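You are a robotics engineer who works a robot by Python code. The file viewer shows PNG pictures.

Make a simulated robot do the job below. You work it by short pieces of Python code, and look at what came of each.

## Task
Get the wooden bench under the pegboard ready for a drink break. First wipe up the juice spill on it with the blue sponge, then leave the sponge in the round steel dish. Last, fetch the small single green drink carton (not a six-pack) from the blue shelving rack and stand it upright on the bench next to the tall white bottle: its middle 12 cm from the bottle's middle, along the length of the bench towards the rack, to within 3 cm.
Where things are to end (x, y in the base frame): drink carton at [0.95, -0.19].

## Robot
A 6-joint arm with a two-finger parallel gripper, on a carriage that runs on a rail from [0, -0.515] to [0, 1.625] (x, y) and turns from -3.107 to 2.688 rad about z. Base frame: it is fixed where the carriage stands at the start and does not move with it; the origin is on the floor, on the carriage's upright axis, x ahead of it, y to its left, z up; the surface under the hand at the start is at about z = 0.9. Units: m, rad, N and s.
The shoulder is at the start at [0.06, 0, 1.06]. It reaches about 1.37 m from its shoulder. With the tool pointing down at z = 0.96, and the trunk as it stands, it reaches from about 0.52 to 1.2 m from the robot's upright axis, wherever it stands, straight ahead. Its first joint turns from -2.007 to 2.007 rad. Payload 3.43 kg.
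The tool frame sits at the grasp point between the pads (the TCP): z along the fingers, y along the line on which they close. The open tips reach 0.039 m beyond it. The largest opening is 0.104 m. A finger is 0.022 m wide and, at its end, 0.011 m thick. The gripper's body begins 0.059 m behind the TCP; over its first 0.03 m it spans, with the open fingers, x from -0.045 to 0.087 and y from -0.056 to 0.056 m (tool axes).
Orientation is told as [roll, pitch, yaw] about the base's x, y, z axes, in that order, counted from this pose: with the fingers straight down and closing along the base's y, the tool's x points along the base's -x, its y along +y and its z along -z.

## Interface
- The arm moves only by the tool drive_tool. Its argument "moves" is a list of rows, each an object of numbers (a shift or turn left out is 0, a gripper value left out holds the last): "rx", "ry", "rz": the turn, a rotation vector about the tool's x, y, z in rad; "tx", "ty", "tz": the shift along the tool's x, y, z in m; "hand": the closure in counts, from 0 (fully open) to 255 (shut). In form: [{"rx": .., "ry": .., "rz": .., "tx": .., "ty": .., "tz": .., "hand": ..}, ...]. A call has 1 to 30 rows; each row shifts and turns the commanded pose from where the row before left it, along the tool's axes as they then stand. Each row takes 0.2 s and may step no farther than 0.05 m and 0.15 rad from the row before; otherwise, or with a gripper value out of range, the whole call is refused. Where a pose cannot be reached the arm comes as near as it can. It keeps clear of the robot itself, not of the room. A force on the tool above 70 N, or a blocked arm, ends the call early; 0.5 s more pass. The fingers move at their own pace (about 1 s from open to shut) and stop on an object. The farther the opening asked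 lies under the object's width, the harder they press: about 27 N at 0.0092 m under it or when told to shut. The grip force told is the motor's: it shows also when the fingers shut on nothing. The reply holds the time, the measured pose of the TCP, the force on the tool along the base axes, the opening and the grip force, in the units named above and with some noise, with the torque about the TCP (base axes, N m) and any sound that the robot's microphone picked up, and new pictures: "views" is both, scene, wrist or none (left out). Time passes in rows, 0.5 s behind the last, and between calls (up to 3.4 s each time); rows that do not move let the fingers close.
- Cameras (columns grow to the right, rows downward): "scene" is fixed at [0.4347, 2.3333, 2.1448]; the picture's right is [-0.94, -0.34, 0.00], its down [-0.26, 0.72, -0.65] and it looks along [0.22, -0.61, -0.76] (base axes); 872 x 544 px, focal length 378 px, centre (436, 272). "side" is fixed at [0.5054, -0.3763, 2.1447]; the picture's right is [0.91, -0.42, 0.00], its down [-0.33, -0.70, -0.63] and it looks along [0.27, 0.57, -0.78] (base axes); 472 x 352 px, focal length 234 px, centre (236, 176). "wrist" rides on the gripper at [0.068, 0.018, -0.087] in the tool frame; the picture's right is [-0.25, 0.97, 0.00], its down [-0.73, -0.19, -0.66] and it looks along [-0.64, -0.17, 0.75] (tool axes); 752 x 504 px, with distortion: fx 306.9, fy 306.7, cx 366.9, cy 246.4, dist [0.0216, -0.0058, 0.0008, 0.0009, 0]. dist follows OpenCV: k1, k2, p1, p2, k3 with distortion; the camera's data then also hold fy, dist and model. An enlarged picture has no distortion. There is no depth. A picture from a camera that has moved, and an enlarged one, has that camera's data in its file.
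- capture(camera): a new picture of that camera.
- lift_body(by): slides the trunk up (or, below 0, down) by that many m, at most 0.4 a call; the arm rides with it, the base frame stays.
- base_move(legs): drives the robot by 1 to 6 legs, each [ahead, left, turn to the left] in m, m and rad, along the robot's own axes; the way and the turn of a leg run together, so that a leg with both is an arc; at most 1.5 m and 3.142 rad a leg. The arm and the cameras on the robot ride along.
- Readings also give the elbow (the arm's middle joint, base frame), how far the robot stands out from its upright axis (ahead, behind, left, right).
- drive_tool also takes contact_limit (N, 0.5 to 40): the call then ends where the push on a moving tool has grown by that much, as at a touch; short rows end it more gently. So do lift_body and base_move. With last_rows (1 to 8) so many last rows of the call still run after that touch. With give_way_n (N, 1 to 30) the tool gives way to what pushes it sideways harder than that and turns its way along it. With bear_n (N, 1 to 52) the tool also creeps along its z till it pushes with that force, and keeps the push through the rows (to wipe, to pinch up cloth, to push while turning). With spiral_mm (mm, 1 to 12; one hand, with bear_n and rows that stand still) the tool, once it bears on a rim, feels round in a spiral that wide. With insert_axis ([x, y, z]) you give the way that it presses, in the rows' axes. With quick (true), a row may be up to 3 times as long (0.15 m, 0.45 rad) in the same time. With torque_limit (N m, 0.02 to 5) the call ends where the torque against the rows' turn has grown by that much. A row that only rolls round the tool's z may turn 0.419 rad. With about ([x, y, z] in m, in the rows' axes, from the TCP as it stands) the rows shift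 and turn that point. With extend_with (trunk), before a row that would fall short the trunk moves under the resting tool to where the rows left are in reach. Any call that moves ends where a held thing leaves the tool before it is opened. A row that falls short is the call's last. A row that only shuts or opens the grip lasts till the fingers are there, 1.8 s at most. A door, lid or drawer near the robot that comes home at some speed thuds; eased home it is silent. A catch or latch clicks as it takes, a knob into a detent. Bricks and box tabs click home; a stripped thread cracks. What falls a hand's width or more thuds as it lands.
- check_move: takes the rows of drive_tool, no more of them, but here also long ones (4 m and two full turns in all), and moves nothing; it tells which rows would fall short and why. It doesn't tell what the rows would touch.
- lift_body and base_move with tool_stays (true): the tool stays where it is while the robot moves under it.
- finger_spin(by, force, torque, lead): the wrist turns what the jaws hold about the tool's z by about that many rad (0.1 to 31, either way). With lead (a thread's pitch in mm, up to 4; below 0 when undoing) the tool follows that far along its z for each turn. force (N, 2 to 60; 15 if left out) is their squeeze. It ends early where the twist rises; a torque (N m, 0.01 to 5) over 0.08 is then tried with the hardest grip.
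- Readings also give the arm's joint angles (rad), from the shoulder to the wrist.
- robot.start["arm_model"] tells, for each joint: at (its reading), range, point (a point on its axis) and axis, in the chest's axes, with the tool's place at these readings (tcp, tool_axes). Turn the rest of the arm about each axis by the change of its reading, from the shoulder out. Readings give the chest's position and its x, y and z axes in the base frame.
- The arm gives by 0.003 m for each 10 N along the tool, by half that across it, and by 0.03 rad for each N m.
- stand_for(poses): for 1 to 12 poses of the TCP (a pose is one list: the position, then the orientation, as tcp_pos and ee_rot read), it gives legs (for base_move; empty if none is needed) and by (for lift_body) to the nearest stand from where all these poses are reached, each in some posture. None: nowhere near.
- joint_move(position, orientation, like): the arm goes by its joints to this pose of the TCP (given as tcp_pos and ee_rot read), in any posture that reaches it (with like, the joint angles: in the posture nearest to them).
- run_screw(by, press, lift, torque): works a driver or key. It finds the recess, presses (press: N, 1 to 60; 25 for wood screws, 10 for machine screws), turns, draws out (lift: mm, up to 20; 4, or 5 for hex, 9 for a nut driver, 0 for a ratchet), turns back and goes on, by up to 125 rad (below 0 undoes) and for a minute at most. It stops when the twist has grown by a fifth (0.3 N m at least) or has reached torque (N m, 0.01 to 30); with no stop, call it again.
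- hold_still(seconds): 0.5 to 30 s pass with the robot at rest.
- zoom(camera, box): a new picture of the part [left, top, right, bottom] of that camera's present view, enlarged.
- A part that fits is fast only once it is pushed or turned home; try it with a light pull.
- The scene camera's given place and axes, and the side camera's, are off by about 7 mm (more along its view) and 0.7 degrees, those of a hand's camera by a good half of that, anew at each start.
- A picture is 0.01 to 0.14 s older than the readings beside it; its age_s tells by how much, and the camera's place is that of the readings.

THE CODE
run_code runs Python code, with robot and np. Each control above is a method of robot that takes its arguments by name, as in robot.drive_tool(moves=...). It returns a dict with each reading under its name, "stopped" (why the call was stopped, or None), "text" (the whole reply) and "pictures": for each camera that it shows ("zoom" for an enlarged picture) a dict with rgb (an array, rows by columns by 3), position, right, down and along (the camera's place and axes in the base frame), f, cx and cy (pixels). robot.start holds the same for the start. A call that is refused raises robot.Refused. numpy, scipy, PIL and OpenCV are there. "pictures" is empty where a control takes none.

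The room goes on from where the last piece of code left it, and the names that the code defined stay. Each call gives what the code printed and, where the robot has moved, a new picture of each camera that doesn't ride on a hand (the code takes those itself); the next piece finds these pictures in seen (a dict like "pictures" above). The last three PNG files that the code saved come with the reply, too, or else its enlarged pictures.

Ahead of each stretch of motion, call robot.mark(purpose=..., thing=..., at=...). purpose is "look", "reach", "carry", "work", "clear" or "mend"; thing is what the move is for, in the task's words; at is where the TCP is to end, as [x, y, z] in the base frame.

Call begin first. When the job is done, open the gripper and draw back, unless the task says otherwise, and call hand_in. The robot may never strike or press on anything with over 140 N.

Request:
begin()

```text
The code runs in /workdir/runs/start0.
clock: 0.0
tcp_pos: [0.707, 0.1115, 1.2142]
ee_rot: [0.0, 0.0, 0.0]
ft_force: [-0.2, 0.5, 0.1]
moment: [-0.02, 0.0, 0.0]
width: 0.1041
finger_force: 0.0
joint angles: [-0.173, 0.346, 0.0, 1.936, 0.0, 0.86, 0.173]
elbow: [0.3327, 0.0478, 1.6924]
trunk travel left (down, up): [-0.675, 0.315]
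robot x, y, heading: [-0.0015, 0.0002, -0.003]
stands out: [0.772, 0.296, 1.855, 0.745]
chest position: [-0.0002, -0.0, 1.0605]
chest axes: [[1.0, 0.0, 0.0], [0.0, 1.0, 0.0], [0.0, 0.0, 1.0]]
at 0 s; pictures: scene, side
```

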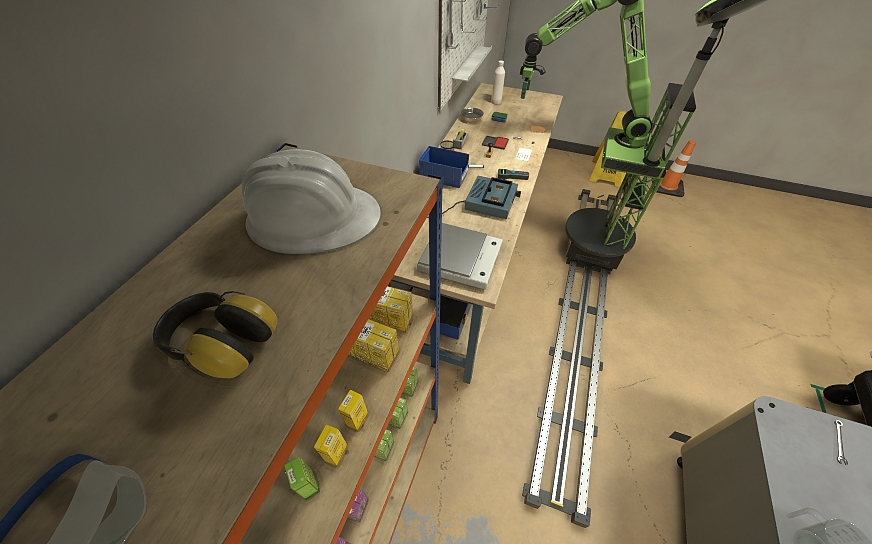

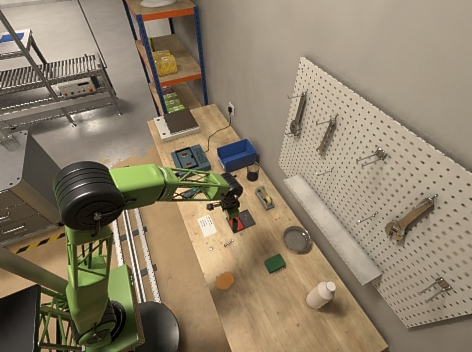

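```python
from PIL import Image
print(robot.start.keys())
print(robot.start["text"])
print(robot.start["arm_model"])
def save(p,name):
    Image.fromarray(p["rgb"]).save(name)
z1=robot.zoom(camera="side",box=[200,200,360,320])
z2=robot.zoom(camera="scene",box=[440,50,580,170])
w=robot.capture(camera="wrist")
print(z1["text"]); print(z1["pictures"].keys())
for k,v in z1["pictures"]["zoom"].items():
    if k!="rgb": print(k,v)
save(z1["pictures"]["zoom"],"z1.png");save(z2["pictures"]["zoom"],"z2.png");save(w["pictures"]["wrist"],"w.png")
for k,v in w["pictures"]["wrist"].items():
    if k!="rgb": print(k,v)
```

```text
dict_keys(['stopped', 'text', 'clock', 'tcp_pos', 'ee_rot', 'ft_force', 'moment', 'width', 'finger_force', 'joint angles', 'elbow', 'trunk travel left (down, up)', 'robot x, y, heading', 'stands out', 'chest position', 'chest axes', 'pictures', 'arm_model'])
clock: 0.0
tcp_pos: [0.707, 0.1115, 1.2142]
ee_rot: [0.0, 0.0, 0.0]
ft_force: [-0.2, 0.5, 0.1]
moment: [-0.02, 0.0, 0.0]
width: 0.1041
finger_force: 0.0
joint angles: [-0.173, 0.346, 0.0, 1.936, 0.0, 0.86, 0.173]
elbow: [0.3327, 0.0478, 1.6924]
trunk travel left (down, up): [-0.675, 0.315]
robot x, y, heading: [-0.0015, 0.0002, -0.003]
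stands out: [0.772, 0.296, 1.855, 0.745]
chest position: [-0.0002, -0.0, 1.0605]
chest axes: [[1.0, 0.0, 0.0], [0.0, 1.0, 0.0], [0.0, 0.0, 1.0]]
{'at': [-0.17226, 0.34592, 0.0, 1.9354, 0.0, 0.86027, 0.17209], 'range': [[-1.95477, 1.95477], [-0.31416, 2.70526], [0.0, 0.0], [0.03491, 2.56563], [-2.86234, 2.86234], [-2.00713, 2.00713], [-3.00197, 3.00197]], 'point': [[0.06, 0.0, -0.1], [0.06, 0.0, 0.0], [0.1292, 0.012, 0.1947], [0.3335, 0.0476, 0.6334], [0.4733, 0.0719, 0.5726], [0.7069, 0.1125, 0.3685], [0.7069, 0.1125, 0.2985]], 'axis': [[0.0, 0.0, -1.0], [-0.1714, 0.9852, 0.0], [0.0, 0.0, 0.0], [-0.1714, 0.9852, 0.0], [0.7468, 0.1299, -0.6523], [-0.1714, 0.9852, 0.0], [-0.0001, 0.0, -1.0]], 'slides': [False, False, False, False, False, False, False], 'tcp': [0.7068, 0.1125, 0.154], 'tool_axes': [[-1.0, -0.0001, 0.0001], [-0.0001, 1.0, 0.0], [-0.0001, 0.0, -1.0]]}
2.93 times; it has an f, cx and cy of its own
dict_keys(['zoom'])
position [ 0.5054 -0.3763  2.1447]
right [ 0.9052 -0.4249  0.    ]
down [-0.3304 -0.7038 -0.6289]
along [ 0.2672  0.5693 -0.7775]
f 685.8
cx 106.9
cy -70.4
age_s 0.048
position [0.6392 0.1299 1.3007]
right [ 0.2533  0.9674 -0.0014]
down [ 0.7298 -0.1902  0.6567]
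along [ 0.635  -0.1674 -0.7542]
f 306.9
cx 366.9
cy 246.4
fy 306.7
dist [ 0.0216 -0.0058  0.0008  0.0009  0.    ]
model radial
age_s 0.031
at 0 s; pictures: z1.png, z2.png, w.png
```

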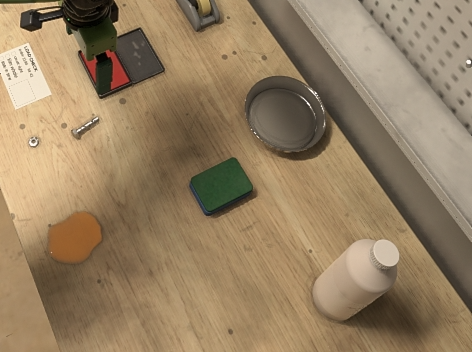

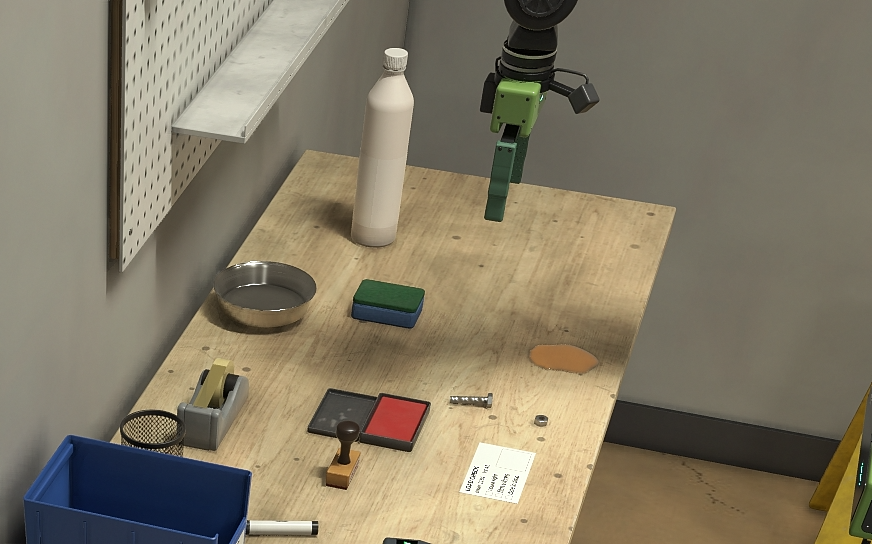

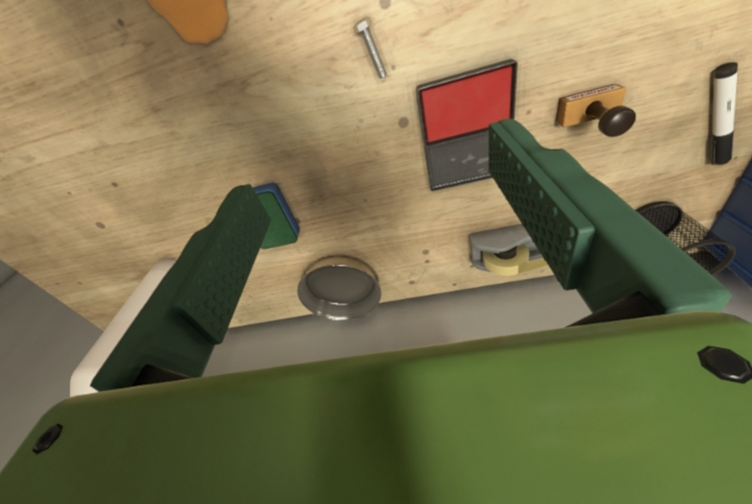

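```python
import cv2
from scipy.spatial.transform import Rotation as Rot
def ray(p,u,v):
    if "dist" in p and p.get("dist") is not None:
        K=np.array([[p["f"],0,p["cx"]],[0,p.get("fy",p["f"]),p["cy"]],[0,0,1.]])
        x,y=cv2.undistortPoints(np.array([[[u,v]]],float),K,np.array(p["dist"],float))[0,0]
    else:
        x,y=(u-p["cx"])/p["f"],(v-p["cy"])/p["f"]
    d=np.array(p["along"])+x*np.array(p["right"])+y*np.array(p["down"])
    return np.array(p["position"],float),d/np.linalg.norm(d)
def onz(p,u,v,z):
    o,d=ray(p,u,v); return o+d*(z-o[2])/d[2]
def tri(*obs):
    A=np.zeros((3,3));b=np.zeros(3);rs=[]
    for p,u,v in obs:
        o,d=ray(p,u,v);M=np.eye(3)-np.outer(d,d);A+=M;b+=M@o;rs.append((o,M))
    X=np.linalg.solve(A,b)
    return X,[round(float(np.linalg.norm(M@(X-o))),4) for o,M in rs]
def proj(p,X):
    d=np.array(X,float)-np.array(p["position"])
    c=np.array([d@p["right"],d@p["down"],d@p["along"]])
    if "dist" in p and p.get("dist") is not None:
        K=np.array([[p["f"],0,p["cx"]],[0,p.get("fy",p["f"]),p["cy"]],[0,0,1.]])
        return cv2.projectPoints(c[None],np.zeros(3),np.zeros(3),K,np.array(p["dist"],float))[0][0,0]
    return np.array([p["cx"]+p["f"]*c[0]/c[2],p["cy"]+p["f"]*c[1]/c[2]])
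def zoom(cam,box,name=None,scale=1):
    p=robot.zoom(camera=cam,box=box)["pictures"]["zoom"]
    if scale!=1:
        p=dict(p); p["rgb"]=cv2.resize(p["rgb"],None,fx=scale,fy=scale,interpolation=cv2.INTER_CUBIC)
        p["f"]*=scale; p["cx"]=(p["cx"]+.5)*scale-.5; p["cy"]=(p["cy"]+.5)*scale-.5
    if name: save(p,name)
    return p
np.set_printoptions(precision=4,suppress=True)
w0=w["pictures"]["wrist"]; Z1=z1["pictures"]["zoom"]; Z2=z2["pictures"]["zoom"]
A=zoom("side",[245,220,325,280],"a.png",2)
B=zoom("scene",[455,85,555,145],"b.png")
C=zoom("side",[195,235,275,295],"c.png",2)
```

```text
at 0 s; pictures: a.png, b.png, c.png
```

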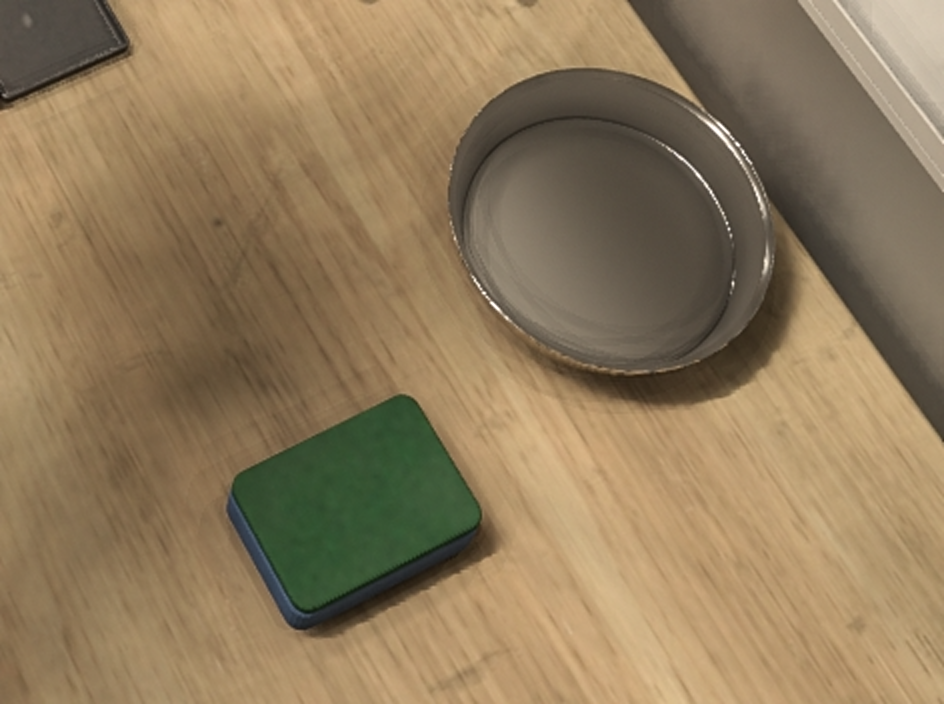

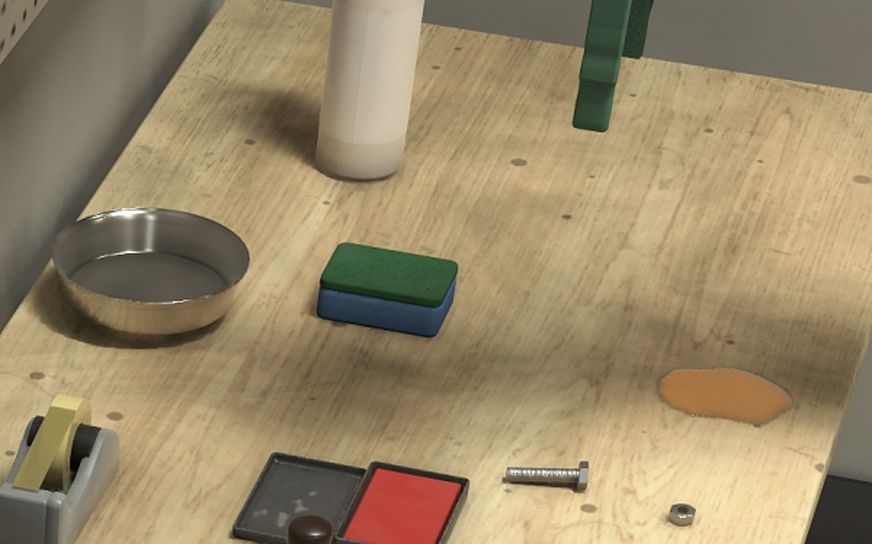

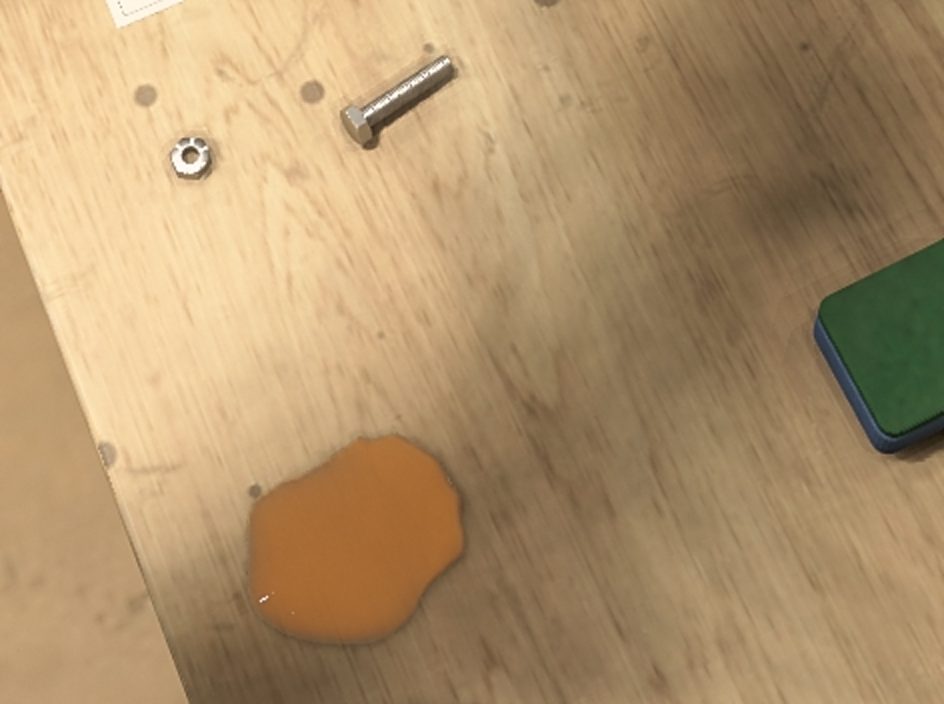

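```python
print("nut",tri((C,191,158),(B,682,514)))
print("bolthead",tri((C,357,125),(B,583,475)),tri((C,357,125),(w0,363,26)),tri((B,583,475),(w0,363,26)))
print("bolttip",tri((C,452,65),(B,507,473)),tri((C,452,65),(w0,383,76)),tri((B,507,473),(w0,383,76)))
print("knot",tri((C,312,92),(B,589,508)),tri((C,312,92),(w0,385,4)))
print("knot2",tri((C,255,491),(B,758,423)))
print("knot3",tri((C,545,-3),(w0,403,122)))
for a,b in [((408,390),(316,285)),((487,520),(341,240)),((303,618),(461,260)),((226,482),(441,308))]:
    print("sp",tri((A,*a),(B,*b)))
print("sp w",tri((A,408,390),(w0,299,242)),tri((B,316,285),(w0,299,242)))
print("dish",tri((A,611,221),(B,151,256)),tri((A,611,221),(w0,340,288)))
for z in (0.9,):
    for nm,p,pts in [("spillC",C,[(250,540),(385,435),(465,530),(345,645),(258,610),(355,540)]),("spillB",B,[(659,385),(720,368),(792,402),(740,421),(724,394)]),("spillw",w0,[(228,25),(200,44),(150,3)])]:
        print(nm,[onz(p,*q,z) for q in pts])
```

```text
nut (array([0.5943, 0.1366, 0.8878]), [0.001, 0.001])
bolthead (array([0.6705, 0.1165, 0.892 ]), [0.0004, 0.0004]) (array([0.673 , 0.1154, 0.8941]), [0.0032, 0.0032]) (array([0.6738, 0.1149, 0.8913]), [0.0027, 0.0027])
bolttip (array([0.7236, 0.1259, 0.8884]), [0.0003, 0.0003]) (array([0.7261, 0.1252, 0.8914]), [0.0027, 0.0027]) (array([0.7264, 0.1255, 0.8887]), [0.003, 0.003])
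knot (array([0.6588, 0.144 , 0.8836]), [0.0007, 0.0007]) (array([0.6613, 0.1427, 0.8857]), [0.0035, 0.0035])
knot2 (array([ 0.5654, -0.0138,  0.8834]), [0.001, 0.001])
knot3 (array([0.7822, 0.1376, 0.8947]), [0.004, 0.004])
sp (array([ 0.914 , -0.053 ,  0.9092]), [0.0009, 0.0009])
sp (array([ 0.9125, -0.1191,  0.9139]), [0.0015, 0.0015])
sp (array([ 0.8183, -0.1205,  0.9133]), [0.001, 0.001])
sp (array([ 0.8179, -0.0539,  0.9078]), [0.0015, 0.0015])
sp w (array([ 0.9123, -0.0558,  0.9283]), [0.0039, 0.0039]) (array([ 0.9199, -0.0594,  0.9113]), [0.0077, 0.0077])
dish (array([ 1.0384, -0.0282,  0.9226]), [0.0014, 0.0014]) (array([ 1.04  , -0.0277,  0.9248]), [0.0013, 0.0013])
spillC [array([ 0.5542, -0.0362,  0.9   ]), array([ 0.624 , -0.0211,  0.9   ]), array([ 0.6392, -0.0717,  0.9   ]), array([ 0.5746, -0.0916,  0.9   ]), array([ 0.5467, -0.0635,  0.9   ]), array([ 0.5949, -0.0553,  0.9   ])]
spillB [array([ 0.6421, -0.0117,  0.9   ]), array([ 0.6044, -0.0515,  0.9   ]), array([ 0.5463, -0.0209,  0.9   ]), array([0.5774, 0.0188, 0.9   ]), array([ 0.595 , -0.0152,  0.9   ])]
spillw [array([ 0.6391, -0.0225,  0.9   ]), array([ 0.6465, -0.0613,  0.9   ]), array([ 0.6033, -0.0893,  0.9   ])]
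at 0 s; pictures: none, as the robot has not moved
```

```python
D=zoom("scene",[250,270,470,544],"a.png")
E=zoom("side",[120,0,220,130],"b.png",2)
F=zoom("scene",[255,430,375,510],"c.png")
```

```text
at 0 s; pictures: a.png, b.png, c.png
```

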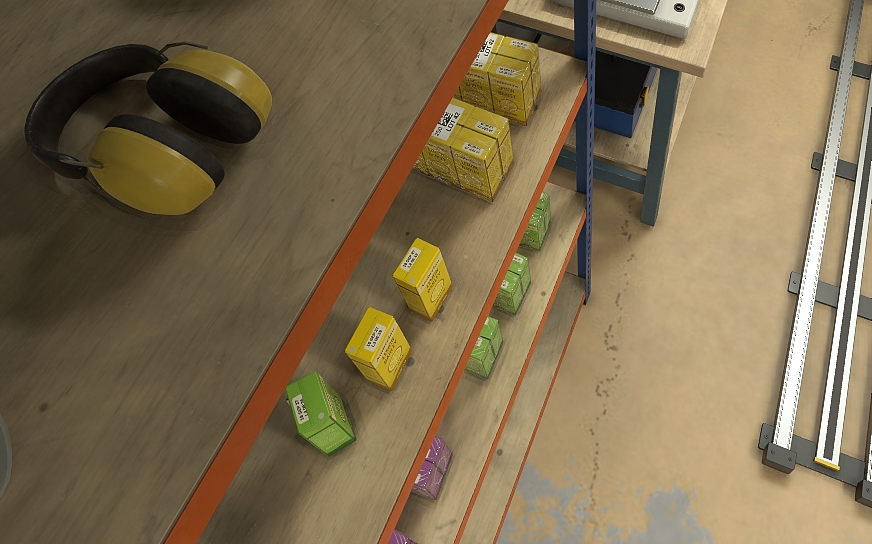

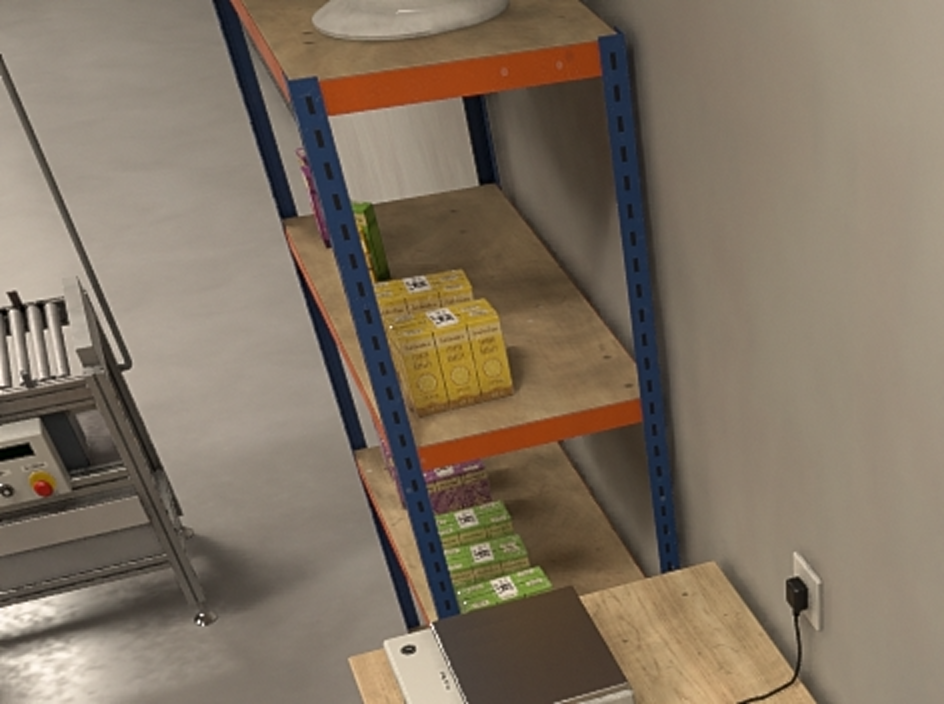

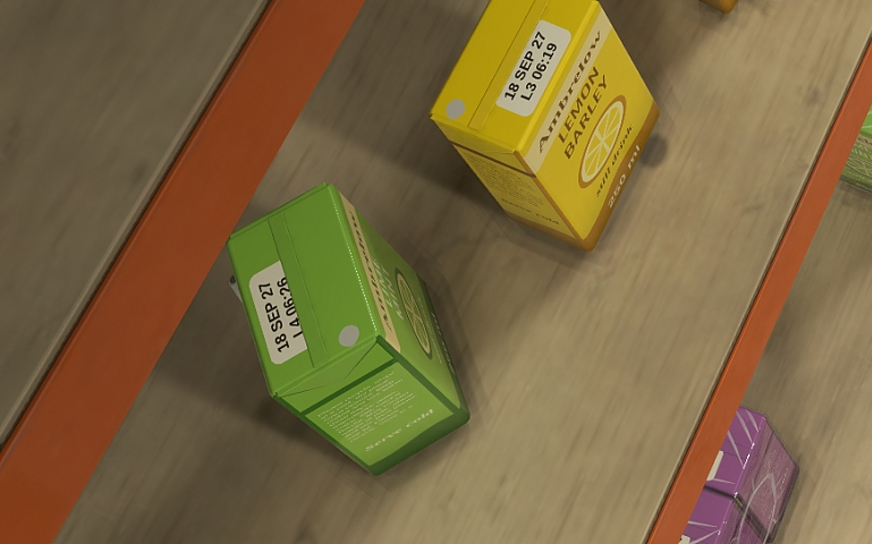

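```python
G=zoom("side",[135,20,185,58],"a.png",2)
H=zoom("scene",[380,160,480,330],"b.png")
I=zoom("side",[290,270,350,320],"c.png",2)
```

```text
at 0 s; pictures: a.png, b.png, c.png
```

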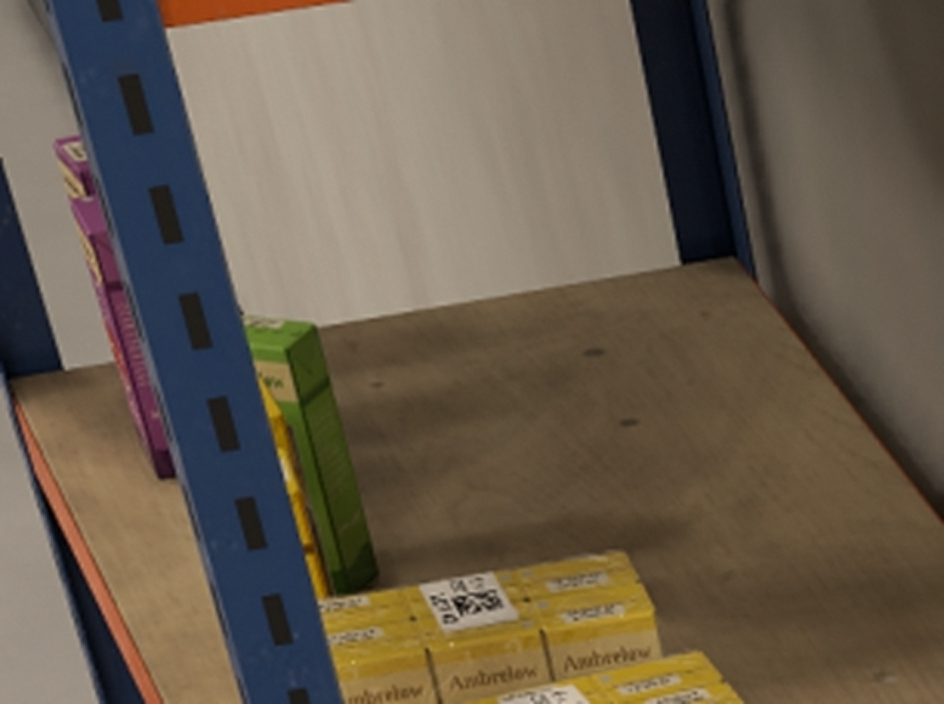

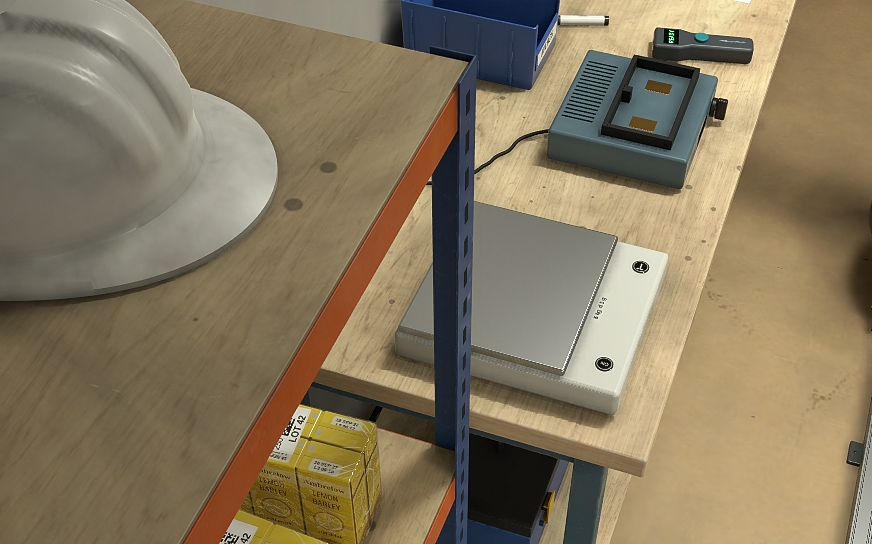

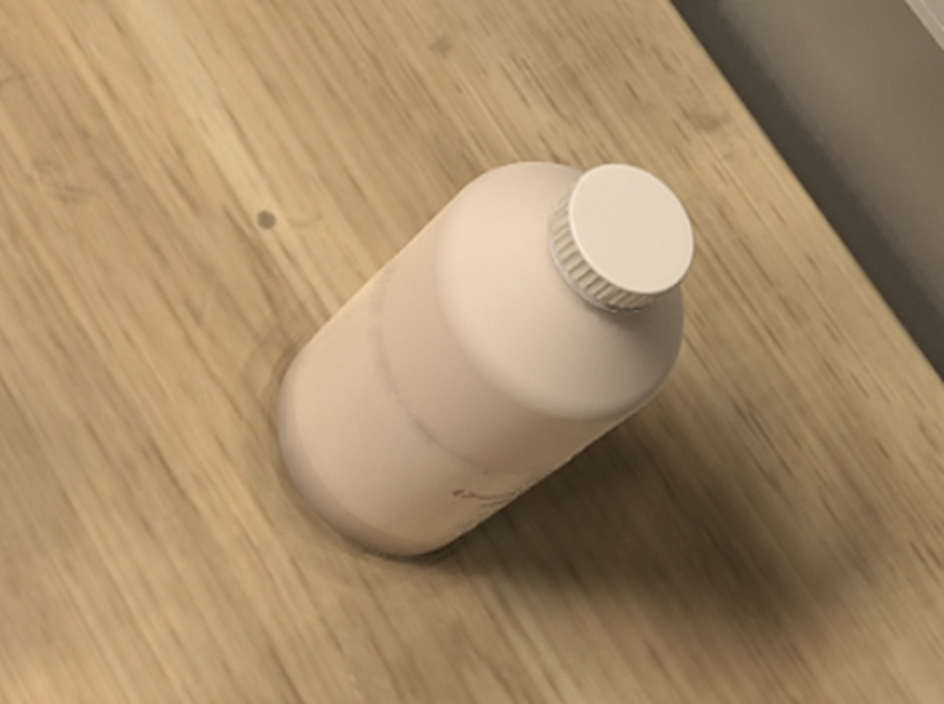

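```python
print("top corner",tri((H,472,60),(E,292,82)))
print("mid corner",tri((H,456,452),(E,412,447)))
print("bench corner",tri((H,645,463),(E,349,657)))
print("scale btn",tri((H,604,364),(E,408,650)))
print("carton top (+x,-y)",tri((F,229,238),(G,316,325)))
print("carton top (-x,-y)",tri((F,329,183),(G,288,350)))
print("bottle cap",tri((I,631,228),(Z2,396,53)))
print("bottle base",onz(I,385,450,0.886),onz(B,360,157,0.886))
for z in (1.13,1.15,1.17,1.19):
    P=[onz(F,*q,z) for q in [(229,238),(329,183),(383,338),(273,397)]]
    print(z,P,np.linalg.norm(P[0]-P[1]),np.linalg.norm(P[1]-P[2]),np.linalg.norm(P[2]-P[3]),np.linalg.norm(P[3]-P[0]))
for z in (1.0,1.02,1.04,1.06):
    P=[onz(F,*q,z) for q in [(424,280),(470,418),(377,475)]]
    print(z,P)
```

```text
top corner (array([0.6838, 1.6065, 1.5921]), [0.0017, 0.0017])
mid corner (array([0.7018, 1.6107, 1.0894]), [0.0055, 0.0055])
bench corner (array([0.5106, 1.4086, 0.8892]), [0.0037, 0.0037])
scale btn (array([0.5956, 1.3126, 0.9423]), [0.0042, 0.0042])
carton top (+x,-y) (array([0.8234, 2.2416, 1.2171]), [0.0062, 0.0062])
carton top (-x,-y) (array([0.8026, 2.2158, 1.2166]), [0.0057, 0.0057])
bottle cap (array([ 0.9454, -0.3169,  1.1524]), [0.0035, 0.0035])
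bottle base [ 0.9456 -0.3213  0.886 ] [ 0.9417 -0.3147  0.886 ]
1.13 [array([0.8672, 2.2329, 1.13  ]), array([0.8436, 2.2047, 1.13  ]), array([0.7972, 2.2418, 1.13  ]), array([0.8231, 2.2708, 1.13  ])] 0.036770574315967156 0.05949188394010486 0.03890766425932969 0.05822249389657571
1.15 [array([0.8587, 2.2349, 1.15  ]), array([0.8356, 2.2072, 1.15  ]), array([0.79  , 2.2436, 1.15  ]), array([0.8154, 2.2721, 1.15  ])] 0.03604588818439489 0.058319399037855935 0.03814085968188907 0.057075026535586694
1.17 [array([0.8502, 2.2368, 1.17  ]), array([0.8275, 2.2098, 1.17  ]), array([0.7829, 2.2454, 1.17  ]), array([0.8078, 2.2733, 1.17  ])] 0.035321202052822964 0.05714691413560729 0.037374055104448786 0.05592755917459796
1.19 [array([0.8417, 2.2388, 1.19  ]), array([0.8195, 2.2123, 1.19  ]), array([0.7757, 2.2472, 1.19  ]), array([0.8001, 2.2745, 1.19  ])] 0.03459651592125077 0.05597442923335819 0.03660725052700817 0.054780091813608864
1.0 [array([0.8395, 2.2063, 1.    ]), array([0.7962, 2.2427, 1.    ]), array([0.8197, 2.2719, 1.    ])]
1.02 [array([0.8325, 2.2086, 1.02  ]), array([0.7899, 2.2443, 1.02  ]), array([0.813 , 2.2729, 1.02  ])]
1.04 [array([0.8254, 2.2108, 1.04  ]), array([0.7836, 2.2459, 1.04  ]), array([0.8063, 2.274 , 1.04  ])]
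1.06 [array([0.8183, 2.213 , 1.06  ]), array([0.7772, 2.2475, 1.06  ]), array([0.7996, 2.2751, 1.06  ])]
at 0 s; pictures: none, as the robot has not moved
```

```python
J=zoom("side",[260,160,400,300],"a.png",2)
K=zoom("scene",[430,20,530,130],"b.png")
S0=robot.start["pictures"]["side"]; SC0=robot.start["pictures"]["scene"]
```

```text
at 0 s; pictures: a.png, b.png
```

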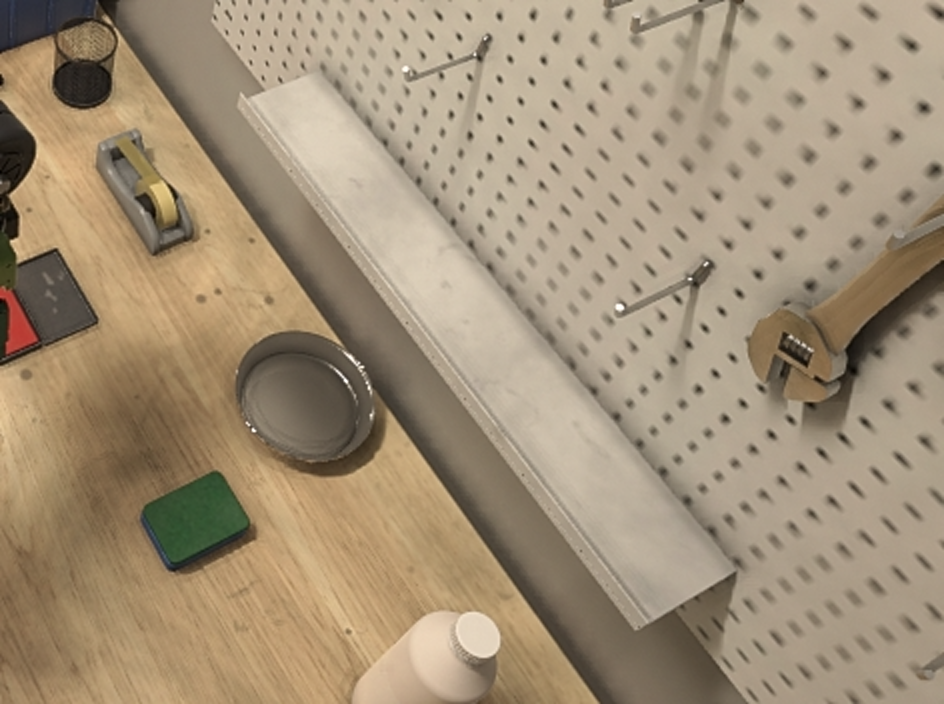

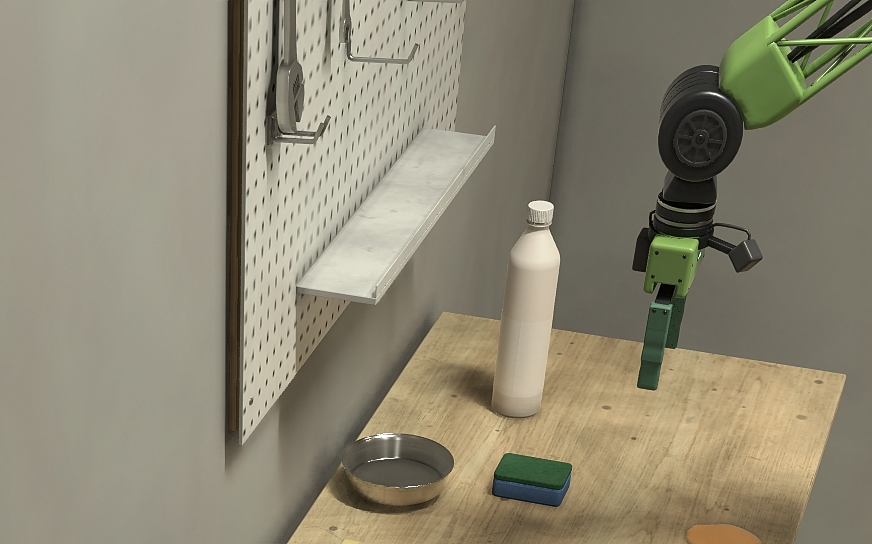

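```python
print("ledge +y front top",tri((J,241,93),(K,376,286)))
print("ledge +y back",tri((J,311,72),(K,298,290)))
print("ledge -y front top",tri((J,640,629),(K,495,126)))
print("ledge -y back",tri((J,737,573),(K,424,128)))
print("bench corners",onz(K,443,312,.886),onz(K,845,374,.886))
rim=[(449,190),(470,120),(530,76),(590,68),(680,92),(745,155),(775,240),(750,325),(690,366),(630,375),(540,347),(470,275)]
for z in (0.915,0.925,0.935):
    P=np.array([onz(A,*q,z)[:2] for q in rim])
    M=np.c_[2*P,np.ones(len(P))];s=np.linalg.lstsq(M,(P**2).sum(1),rcond=None)[0];print(z,s[:2],np.sqrt(s[2]+s[0]**2+s[1]**2))
bot=[(465,220),(500,145),(575,117),(660,140),(720,205),(736,265),(715,330)]
P=np.array([onz(A,*q,0.888)[:2] for q in bot])
M=np.c_[2*P,np.ones(len(P))];s=np.linalg.lstsq(M,(P**2).sum(1),rcond=None)[0];print("bottom",s[:2],np.sqrt(s[2]+s[0]**2+s[1]**2))
def spill_pts(p,z):
    hsv=cv2.cvtColor(p["rgb"],cv2.COLOR_RGB2HSV)
    m=((hsv[...,0]>8)&(hsv[...,0]<20)&(hsv[...,1]>150)).astype(np.uint8)
    m=cv2.morphologyEx(m,cv2.MORPH_OPEN,np.ones((5,5)))
    c=max(cv2.findContours(m,cv2.RETR_EXTERNAL,cv2.CHAIN_APPROX_NONE)[0],key=cv2.contourArea)[:,0]
    return np.array([onz(p,u,v,z) for u,v in c[::5]])
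for p in (C,B):
    P=spill_pts(p,0.886);print(P.min(0),P.max(0),P.mean(0))
print("bench edge",onz(C,0,190,.886),onz(C,190,700,.886),onz(A,630,0,.886),onz(A,943,440,.886))
print("finger tips", tri((Z1,107,88),(K,648,388)))
```

```text
ledge +y front top (array([1.0278, 0.1775, 1.2293]), [0.002, 0.002])
ledge +y back (array([1.119 , 0.181 , 1.2125]), [0.0006, 0.0006])
ledge -y front top (array([ 1.0267, -0.3679,  1.222 ]), [0.0008, 0.0008])
ledge -y back (array([ 1.1262, -0.369 ,  1.2099]), [0.004, 0.004])
bench corners [ 1.1227 -0.5731  0.886 ] [ 0.5116 -0.5733  0.886 ]
0.915 [ 1.0447 -0.0233] 0.07695501213984386
0.925 [ 1.0403 -0.0261] 0.07632920899972954
0.935 [ 1.0359 -0.029 ] 0.0757034058596136
bottom [ 1.0443 -0.0242] 0.06451244988372164
[ 0.5493 -0.0903  0.886 ] [ 0.6429 -0.0146  0.886 ] [ 0.5953 -0.0514  0.886 ]
[ 0.6191 -0.0543  0.886 ] [ 0.6394 -0.0125  0.886 ] [ 0.6292 -0.0333  0.886 ]
bench edge [0.5069 0.1609 0.886 ] [ 0.5082 -0.0804  0.886 ] [1.1333 0.0783 0.886 ] [ 1.1332 -0.1715  0.886 ]
finger tips (array([0.7152, 0.0762, 1.1173]), [0.0029, 0.0029])
at 0 s; pictures: none, as the robot has not moved
```

```python
from scipy.optimize import least_squares
AM=robot.start["arm_model"]
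R0=np.diag([-1.,1,-1])
def RM(rpy): return Rot.from_euler("xyz",rpy).as_matrix()@R0
def RPY(R): return Rot.from_matrix(R@R0.T).as_euler("xyz")
def tool(tilt=0,yaw=0,spin=0):
    # tilt (deg): fingers lean forward from straight down; yaw about z; spin about the fingers
    return Rot.from_euler("z",yaw,degrees=True).as_matrix()@Rot.from_euler("y",-tilt,degrees=True).as_matrix()@R0@Rot.from_euler("z",spin,degrees=True).as_matrix()
IDX=[0,1,3,4,5,6]
def fk(q,chest=(0,0,1.0605),head=0):
    R=np.eye(3);t=np.zeros(3);pts=[]
    for i in range(7):
        p=np.array(AM["point"][i]);pts.append(R@p+t)
        if i==2: continue
        a=np.array(AM["axis"][i]);a=a/np.linalg.norm(a)
        Ri=Rot.from_rotvec(a*(q[i]-AM["at"][i])).as_matrix()
        t=R@(p-Ri@p)+t;R=R@Ri
    Rc=Rot.from_euler("z",head).as_matrix();c=np.array(chest)
    return Rc@(R@np.array(AM["tcp"])+t)+c, Rc@R@np.array(AM["tool_axes"]).T, [Rc@p+c for p in pts]
def ik(P,R,q0,chest=(0,0,1.0605),head=0):
    lo=np.array(AM["range"])[IDX,0];hi=np.array(AM["range"])[IDX,1]
    def f(x):
        q=np.zeros(7);q[IDX]=x;p,r,_=fk(q,chest,head)
        return np.r_[p-P,0.3*Rot.from_matrix(r@R.T).as_rotvec()]
    s=least_squares(f,np.clip(np.array(q0)[IDX],lo+1e-4,hi-1e-4),bounds=(lo,hi))
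    q=np.zeros(7);q[IDX]=s.x;return q,round(float(np.linalg.norm(s.fun)),4)
q0=robot.start["joint angles"]
for tl,ch in [(0,1.06),(10,1.06),(20,1.06),(20,0.86),(20,0.8)]:
    for x,y in [(0.57,-0.05),(0.57,-0.12),(0.62,0.02),(1.04,-0.025)]:
        R=tool(tl);P=np.array([x,y,0.898])-R[:,2]*0.039
        print(tl,ch,x,y,ik(P,R,q0,(0,0,ch)))
```

```text
0 1.06 0.57 -0.05 (array([ 0.0976,  0.5947,  0.    ,  2.457 , -0.0002,  0.0898, -0.0975]), 0.0)
0 1.06 0.57 -0.12 (array([ 0.231 ,  0.5991,  0.    ,  2.4326, -0.0002,  0.1099, -0.2309]), 0.0)
0 1.06 0.62 0.02 (array([-0.0358,  0.6149,  0.    ,  2.3546, -0.0001,  0.1719,  0.0358]), 0.0)
0 1.06 1.04 -0.025 (array([ 0.0254,  0.9737,  0.    ,  1.2897, -0.    ,  0.8781, -0.0255]), 0.0)
10 1.06 0.57 -0.05 (array([ 0.1068,  0.5896,  0.    ,  2.5518, -0.1068, -0.1744, -0.    ]), 0.0)
10 1.06 0.57 -0.12 (array([ 0.2519,  0.5925,  0.    ,  2.5251, -0.2908, -0.1515,  0.0394]), 0.0)
10 1.06 0.62 0.02 (array([-0.0388,  0.6033,  0.    ,  2.4501,  0.0782, -0.0866, -0.0398]), 0.0)
10 1.06 1.04 -0.025 (array([ 0.0266,  0.9223,  0.    ,  1.4328,  0.008 ,  0.6119, -0.0329]), 0.0)
20 1.06 0.57 -0.05 (array([ 0.1176,  0.5948,  0.    ,  2.5656, -0.1331, -0.3093,  0.0139]), 0.0305)
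20 1.06 0.57 -0.12 (array([ 0.2763,  0.6016,  0.    ,  2.5656, -0.287 , -0.3376,  0.0076]), 0.0195)
20 1.06 0.62 0.02 (array([-0.0423,  0.6144,  0.    ,  2.5452,  0.0404, -0.3672,  0.002 ]), 0.0)
20 1.06 1.04 -0.025 (array([ 0.0279,  0.8863,  0.    ,  1.5617,  0.0282,  0.3447, -0.0529]), 0.0)
20 0.86 0.57 -0.05 (array([ 0.1175,  0.1964,  0.    ,  2.4843,  0.3391,  0.1207, -0.4474]), 0.0)
20 0.86 0.57 -0.12 (array([ 0.2761,  0.2108,  0.    ,  2.4593,  0.6091,  0.1637, -0.8631]), 0.0)
20 0.86 0.62 0.02 (array([-0.0423,  0.2457,  0.    ,  2.3968, -0.0965,  0.1509,  0.1352]), 0.0)
20 0.86 1.04 -0.025 (array([ 0.0279,  0.7104,  0.    ,  1.4483,  0.0161,  0.6339, -0.0393]), 0.0)
20 0.8 0.57 -0.05 (array([ 0.1175,  0.1051,  0.    ,  2.4087,  0.1436,  0.2836, -0.2485]), 0.0)
20 0.8 0.57 -0.12 (array([ 0.2761,  0.1219,  0.    ,  2.3851,  0.309 ,  0.3115, -0.5553]), 0.0)
20 0.8 0.62 0.02 (array([-0.0423,  0.1624,  0.    ,  2.326 , -0.0483,  0.3046,  0.0858]), 0.0)
20 0.8 1.04 -0.025 (array([ 0.0279,  0.6717,  0.    ,  1.3878,  0.0142,  0.7332, -0.0369]), 0.0)
at 0 s; pictures: none, as the robot has not moved
```

```python
from scipy.interpolate import BSpline
st={"r":robot.start}
def cur():
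    r=st["r"];return np.array(r["tcp_pos"],float),RM(r["ee_rot"])
def show(r):
    st["r"]=r
    print("stopped:",r["stopped"],"| t",r["clock"],"tcp",r["tcp_pos"],"rot",r["ee_rot"],"F",r["ft_force"],"M",r["moment"],"w",r["width"],"ff",r["finger_force"],"q",r["joint angles"],"base",r["robot x, y, heading"],"chest",r["chest position"])
    return r
def curve(ctrl,step=0.045,rstep=0.12,ease=(2,2),start=None,deg=2):
    # smooth curve through control poses (corners are rounded); gives a list of poses
    P0,Rs=start if start is not None else cur()
    Ps=np.array([P0]+[np.array(c[0],float) for c in ctrl])
    V=np.array([np.zeros(3)]+[Rot.from_matrix(c[1]@Rs.T).as_rotvec() for c in ctrl])
    n=len(Ps);k=min(deg,n-1)
    kn=np.r_[np.zeros(k),np.linspace(0,1,n-k+1),np.ones(k)]
    u=np.linspace(0,1,1500);X=BSpline(kn,np.c_[Ps,V],k)(u)
    ds=np.maximum(np.linalg.norm(np.diff(X[:,:3],axis=0),axis=1)/step,np.linalg.norm(np.diff(X[:,3:],axis=0),axis=1)/rstep)
    s=np.r_[0,np.cumsum(ds)];N=1
    while True:
        wv=np.array([min(1,(i+1)/(ease[0]+1),(N-i)/(ease[1]+1)) for i in range(N)])
        if wv.sum()>=s[-1]: break
        N+=1
    ss=np.cumsum(wv)/wv.sum()*s[-1]
    Y=np.array([np.interp(ss,s,X[:,j]) for j in range(6)]).T
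    return [(y[:3],Rot.from_rotvec(y[3:]).as_matrix()@Rs) for y in Y]
def rows(poses,hand=None,start=None):
    P,R=start if start is not None else cur();out=[]
    for i,(p,r) in enumerate(poses):
        t=R.T@(p-P);v=Rot.from_matrix(R.T@r).as_rotvec()
        d=dict(tx=float(t[0]),ty=float(t[1]),tz=float(t[2]),rx=float(v[0]),ry=float(v[1]),rz=float(v[2]))
        if hand is not None:
            h=hand[i] if isinstance(hand,(list,np.ndarray)) else hand
            if h is not None: d["hand"]=float(h)
        out.append(d);P,R=p,r
    return out
def cnt(wd): return int(round(255*(1-wd/0.104)))
def go(ctrl,hand=None,step=0.045,rstep=0.12,ease=(2,2),**kw):
    return show(robot.drive_tool(moves=rows(curve(ctrl,step,rstep,ease),hand),**kw))
robot.mark(purpose="reach",thing="blue sponge",at=[0.866,-0.087,0.937])
r=go([([0.866,-0.087,1.07],tool()),([0.866,-0.087,1.0],tool())],views="wrist")
w1=r["pictures"]["wrist"];save(w1,"a.png")
print(r["text"])
```

```text
stopped: None | t 2.5 tcp [0.867, -0.0871, 0.9991] rot [0.0, 0.002, 0.0] F [-0.2, 0.1, 0.6] M [0.0, -0.05, -0.02] w 0.1041 ff 0.1 q [0.106, 0.723, 0.0, 1.754, 0.0, 0.667, -0.106] base [-0.0015, 0.0002, -0.003] chest [-0.0002, -0.0, 1.0605]
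clock: 2.5
tcp_pos: [0.867, -0.0871, 0.9991]
ee_rot: [0.0, 0.002, 0.0]
ft_force: [-0.2, 0.1, 0.6]
moment: [0.0, -0.05, -0.02]
width: 0.1041
finger_force: 0.1
joint angles: [0.106, 0.723, 0.0, 1.754, 0.0, 0.667, -0.106]
elbow: [0.5494, -0.052, 1.5455]
joints allow a turn about the tool's z of: [2.967, -2.793]
trunk travel left (down, up): [-0.675, 0.315]
robot x, y, heading: [-0.0015, 0.0002, -0.003]
stands out: [0.93, 0.296, 1.855, 0.745]
chest position: [-0.0002, -0.0, 1.0605]
chest axes: [[1.0, 0.0, 0.0], [0.0, 1.0, 0.0], [0.0, 0.0, 1.0]]
at 2 s; pictures: scene, side, a.png
```

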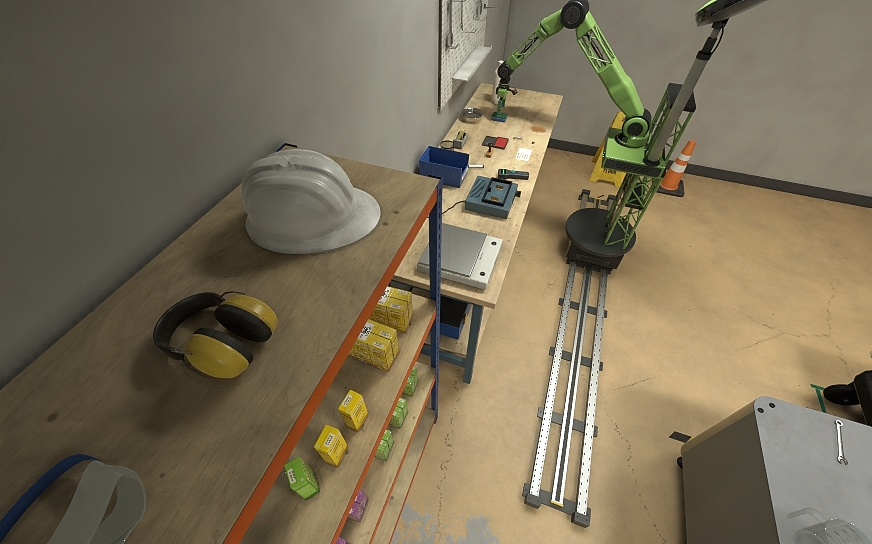

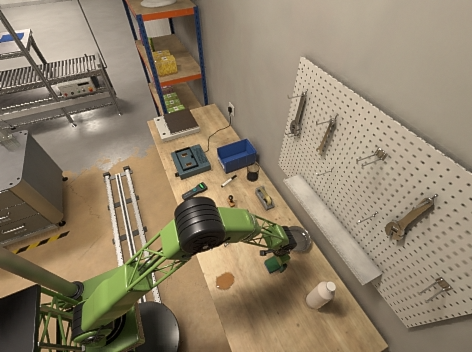

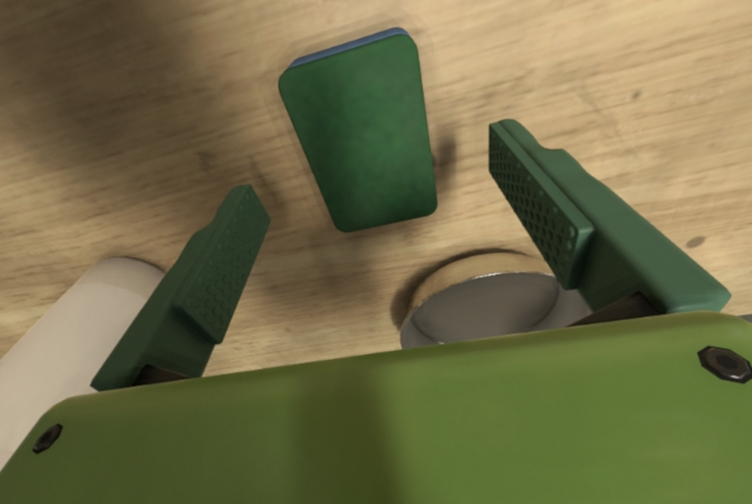

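```python
cs=[(275,73),(415,30),(439,212),(338,234)]
for z in (0.91,0.915,0.92,0.925):
    P=np.array([onz(w1,*q,z) for q in cs]);print(z,P.mean(0),P[:,:2].tolist())
print("corner",tri((w1,439,212),(w0,299,242)))
print("knot",tri((w1,696,242),(w0,426,255)),tri((w1,636,95),(w0,406,208)))
print(proj(w0,onz(w1,696,242,.887)),proj(w0,onz(w1,636,95,.887)),proj(A,onz(w1,636,95,.887)))
print("corner side",tri((w1,439,212),(A,408,390)),tri((w1,338,234),(A,487,520)),tri((w1,275,73),(A,303,618)),tri((w1,415,30),(A,226,482)))
L=zoom("scene",[475,95,525,127],"b.png")
Image.fromarray(cv2.resize(w0["rgb"][150:330,230:500],None,fx=3,fy=3,interpolation=cv2.INTER_CUBIC)).save("c.png")
```

```text
0.91 [ 0.8766 -0.088   0.91  ] [[0.8224670984312191, -0.12358310743222353], [0.8227573255089975, -0.05164038609455469], [0.9300713952277929, -0.051192995603804414], [0.9309293685307314, -0.1254231695466949]]
0.915 [ 0.8744 -0.0874  0.915 ] [[0.8218056807753222, -0.1220418699059489], [0.8220877278339976, -0.05212684646393026], [0.9263771619913839, -0.05169206562624511], [0.9272109534086701, -0.12383007006679934]]
0.92 [ 0.8722 -0.0869  0.92  ] [[0.8211442631194255, -0.12050063237967429], [0.8214181301589977, -0.05261330683330584], [0.9226829287549748, -0.052191135648685785], [0.9234925382866089, -0.12223697058690378]]
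0.925 [ 0.87   -0.0863  0.925 ] [[0.8204828454635287, -0.11895939485339965], [0.8207485324839977, -0.053099767202681405], [0.9189886955185658, -0.05269020567112648], [0.9197741231645478, -0.1206438711070082]]
corner (array([ 0.9143, -0.0533,  0.9313]), [0.0, 0.0])
knot (array([1.0155, 0.1373, 0.9042]), [0.0022, 0.0022]) (array([0.9307, 0.1144, 0.8455]), [0.0186, 0.0186])
[435.6305 252.1074] [373.0862 197.6771] [223.2616 196.1067]
corner side (array([ 0.9068, -0.0572,  0.9386]), [0.0035, 0.0035]) (array([ 0.9113, -0.1202,  0.9315]), [0.0036, 0.0036]) (array([ 0.8201, -0.1213,  0.9161]), [0.0015, 0.0015]) (array([ 0.825 , -0.049 ,  0.8881]), [0.0008, 0.0008])
at 2 s; pictures: b.png, c.png
```

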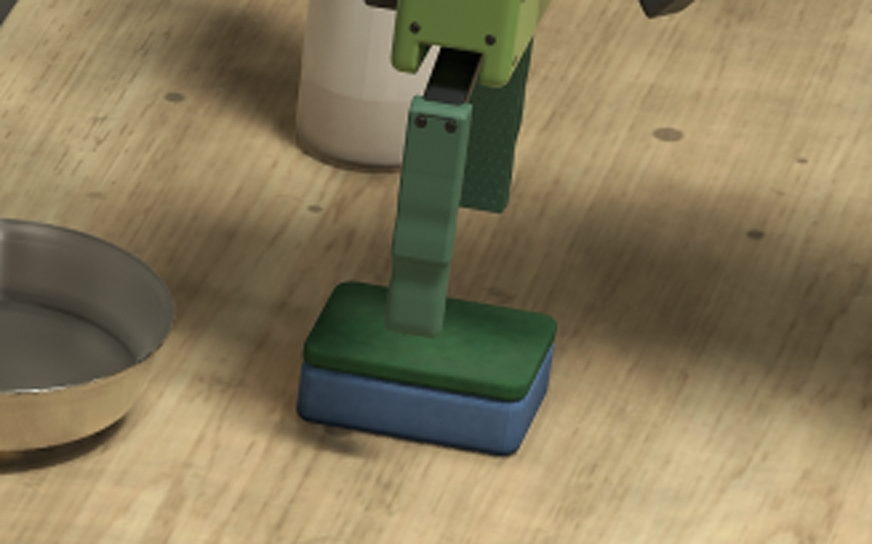

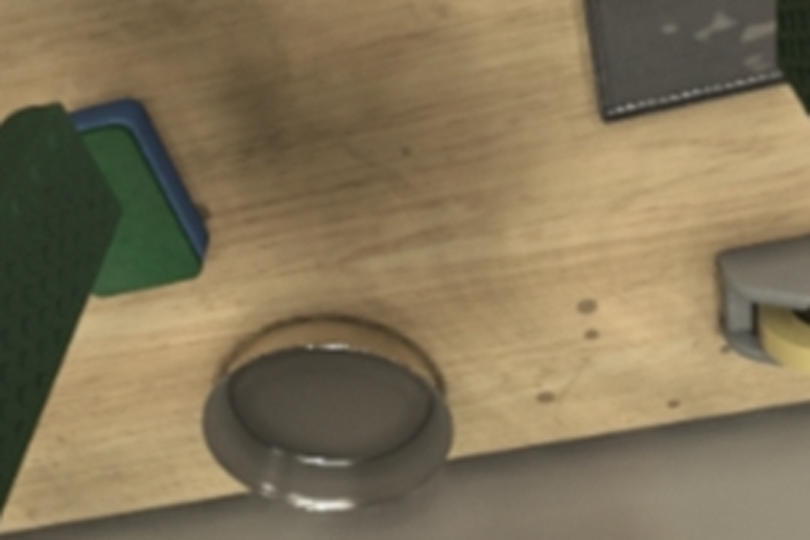

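```python
print("knot",tri((w1,636,95),(w0,365.0,200.0)),tri((w1,636,95),(A,218,222)),tri((w0,365,200),(A,218,222)))
print("knot",tri((w1,696,242),(w0,425.5,251.7)))
P,R=cur()
print("finger proj",proj(L,[0.867,-0.0871+0.063,0.960]),"seen (414,335)")
print("finger proj",proj(L,[0.867-0.011,-0.0871-0.052,0.960]),"seen (503,212)")
print("start finger proj",proj(B,[0.707,0.1115+0.063,1.2142-0.039]),"seen (590,130)")
M=zoom("side",[255,235,305,285],"a.png",2)
for s in (1,-1):
  for xx in (-0.011,0.011):
    print(s,xx,proj(M,[0.867+xx,-0.0871+s*0.063,0.960]),proj(w1,[0.867+xx,-0.0871+s*0.052,0.960]))
```

```text
knot (array([0.8843, 0.0624, 0.9019]), [0.0006, 0.0006]) (array([0.8748, 0.0505, 0.9199]), [0.0019, 0.0019]) (array([0.8822, 0.0605, 0.8987]), [0.0032, 0.0032])
knot (array([1.0128, 0.1372, 0.9027]), [0.0007, 0.0007])
finger proj [403.1913 290.7896] seen (414,335)
finger proj [496.3278 168.0903] seen (503,212)
start finger proj [585.0087 104.7646] seen (590,130)
1 -0.011 [307.149  202.5569] [481.6276 128.7171]
1 0.011 [358.6406 177.9924] [482.2651 175.7021]
-1 -0.011 [489.7435 522.5959] [252.5076 185.5672]
-1 0.011 [543.5147 494.8616] [273.5605 222.2448]
at 2 s; pictures: a.png
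```

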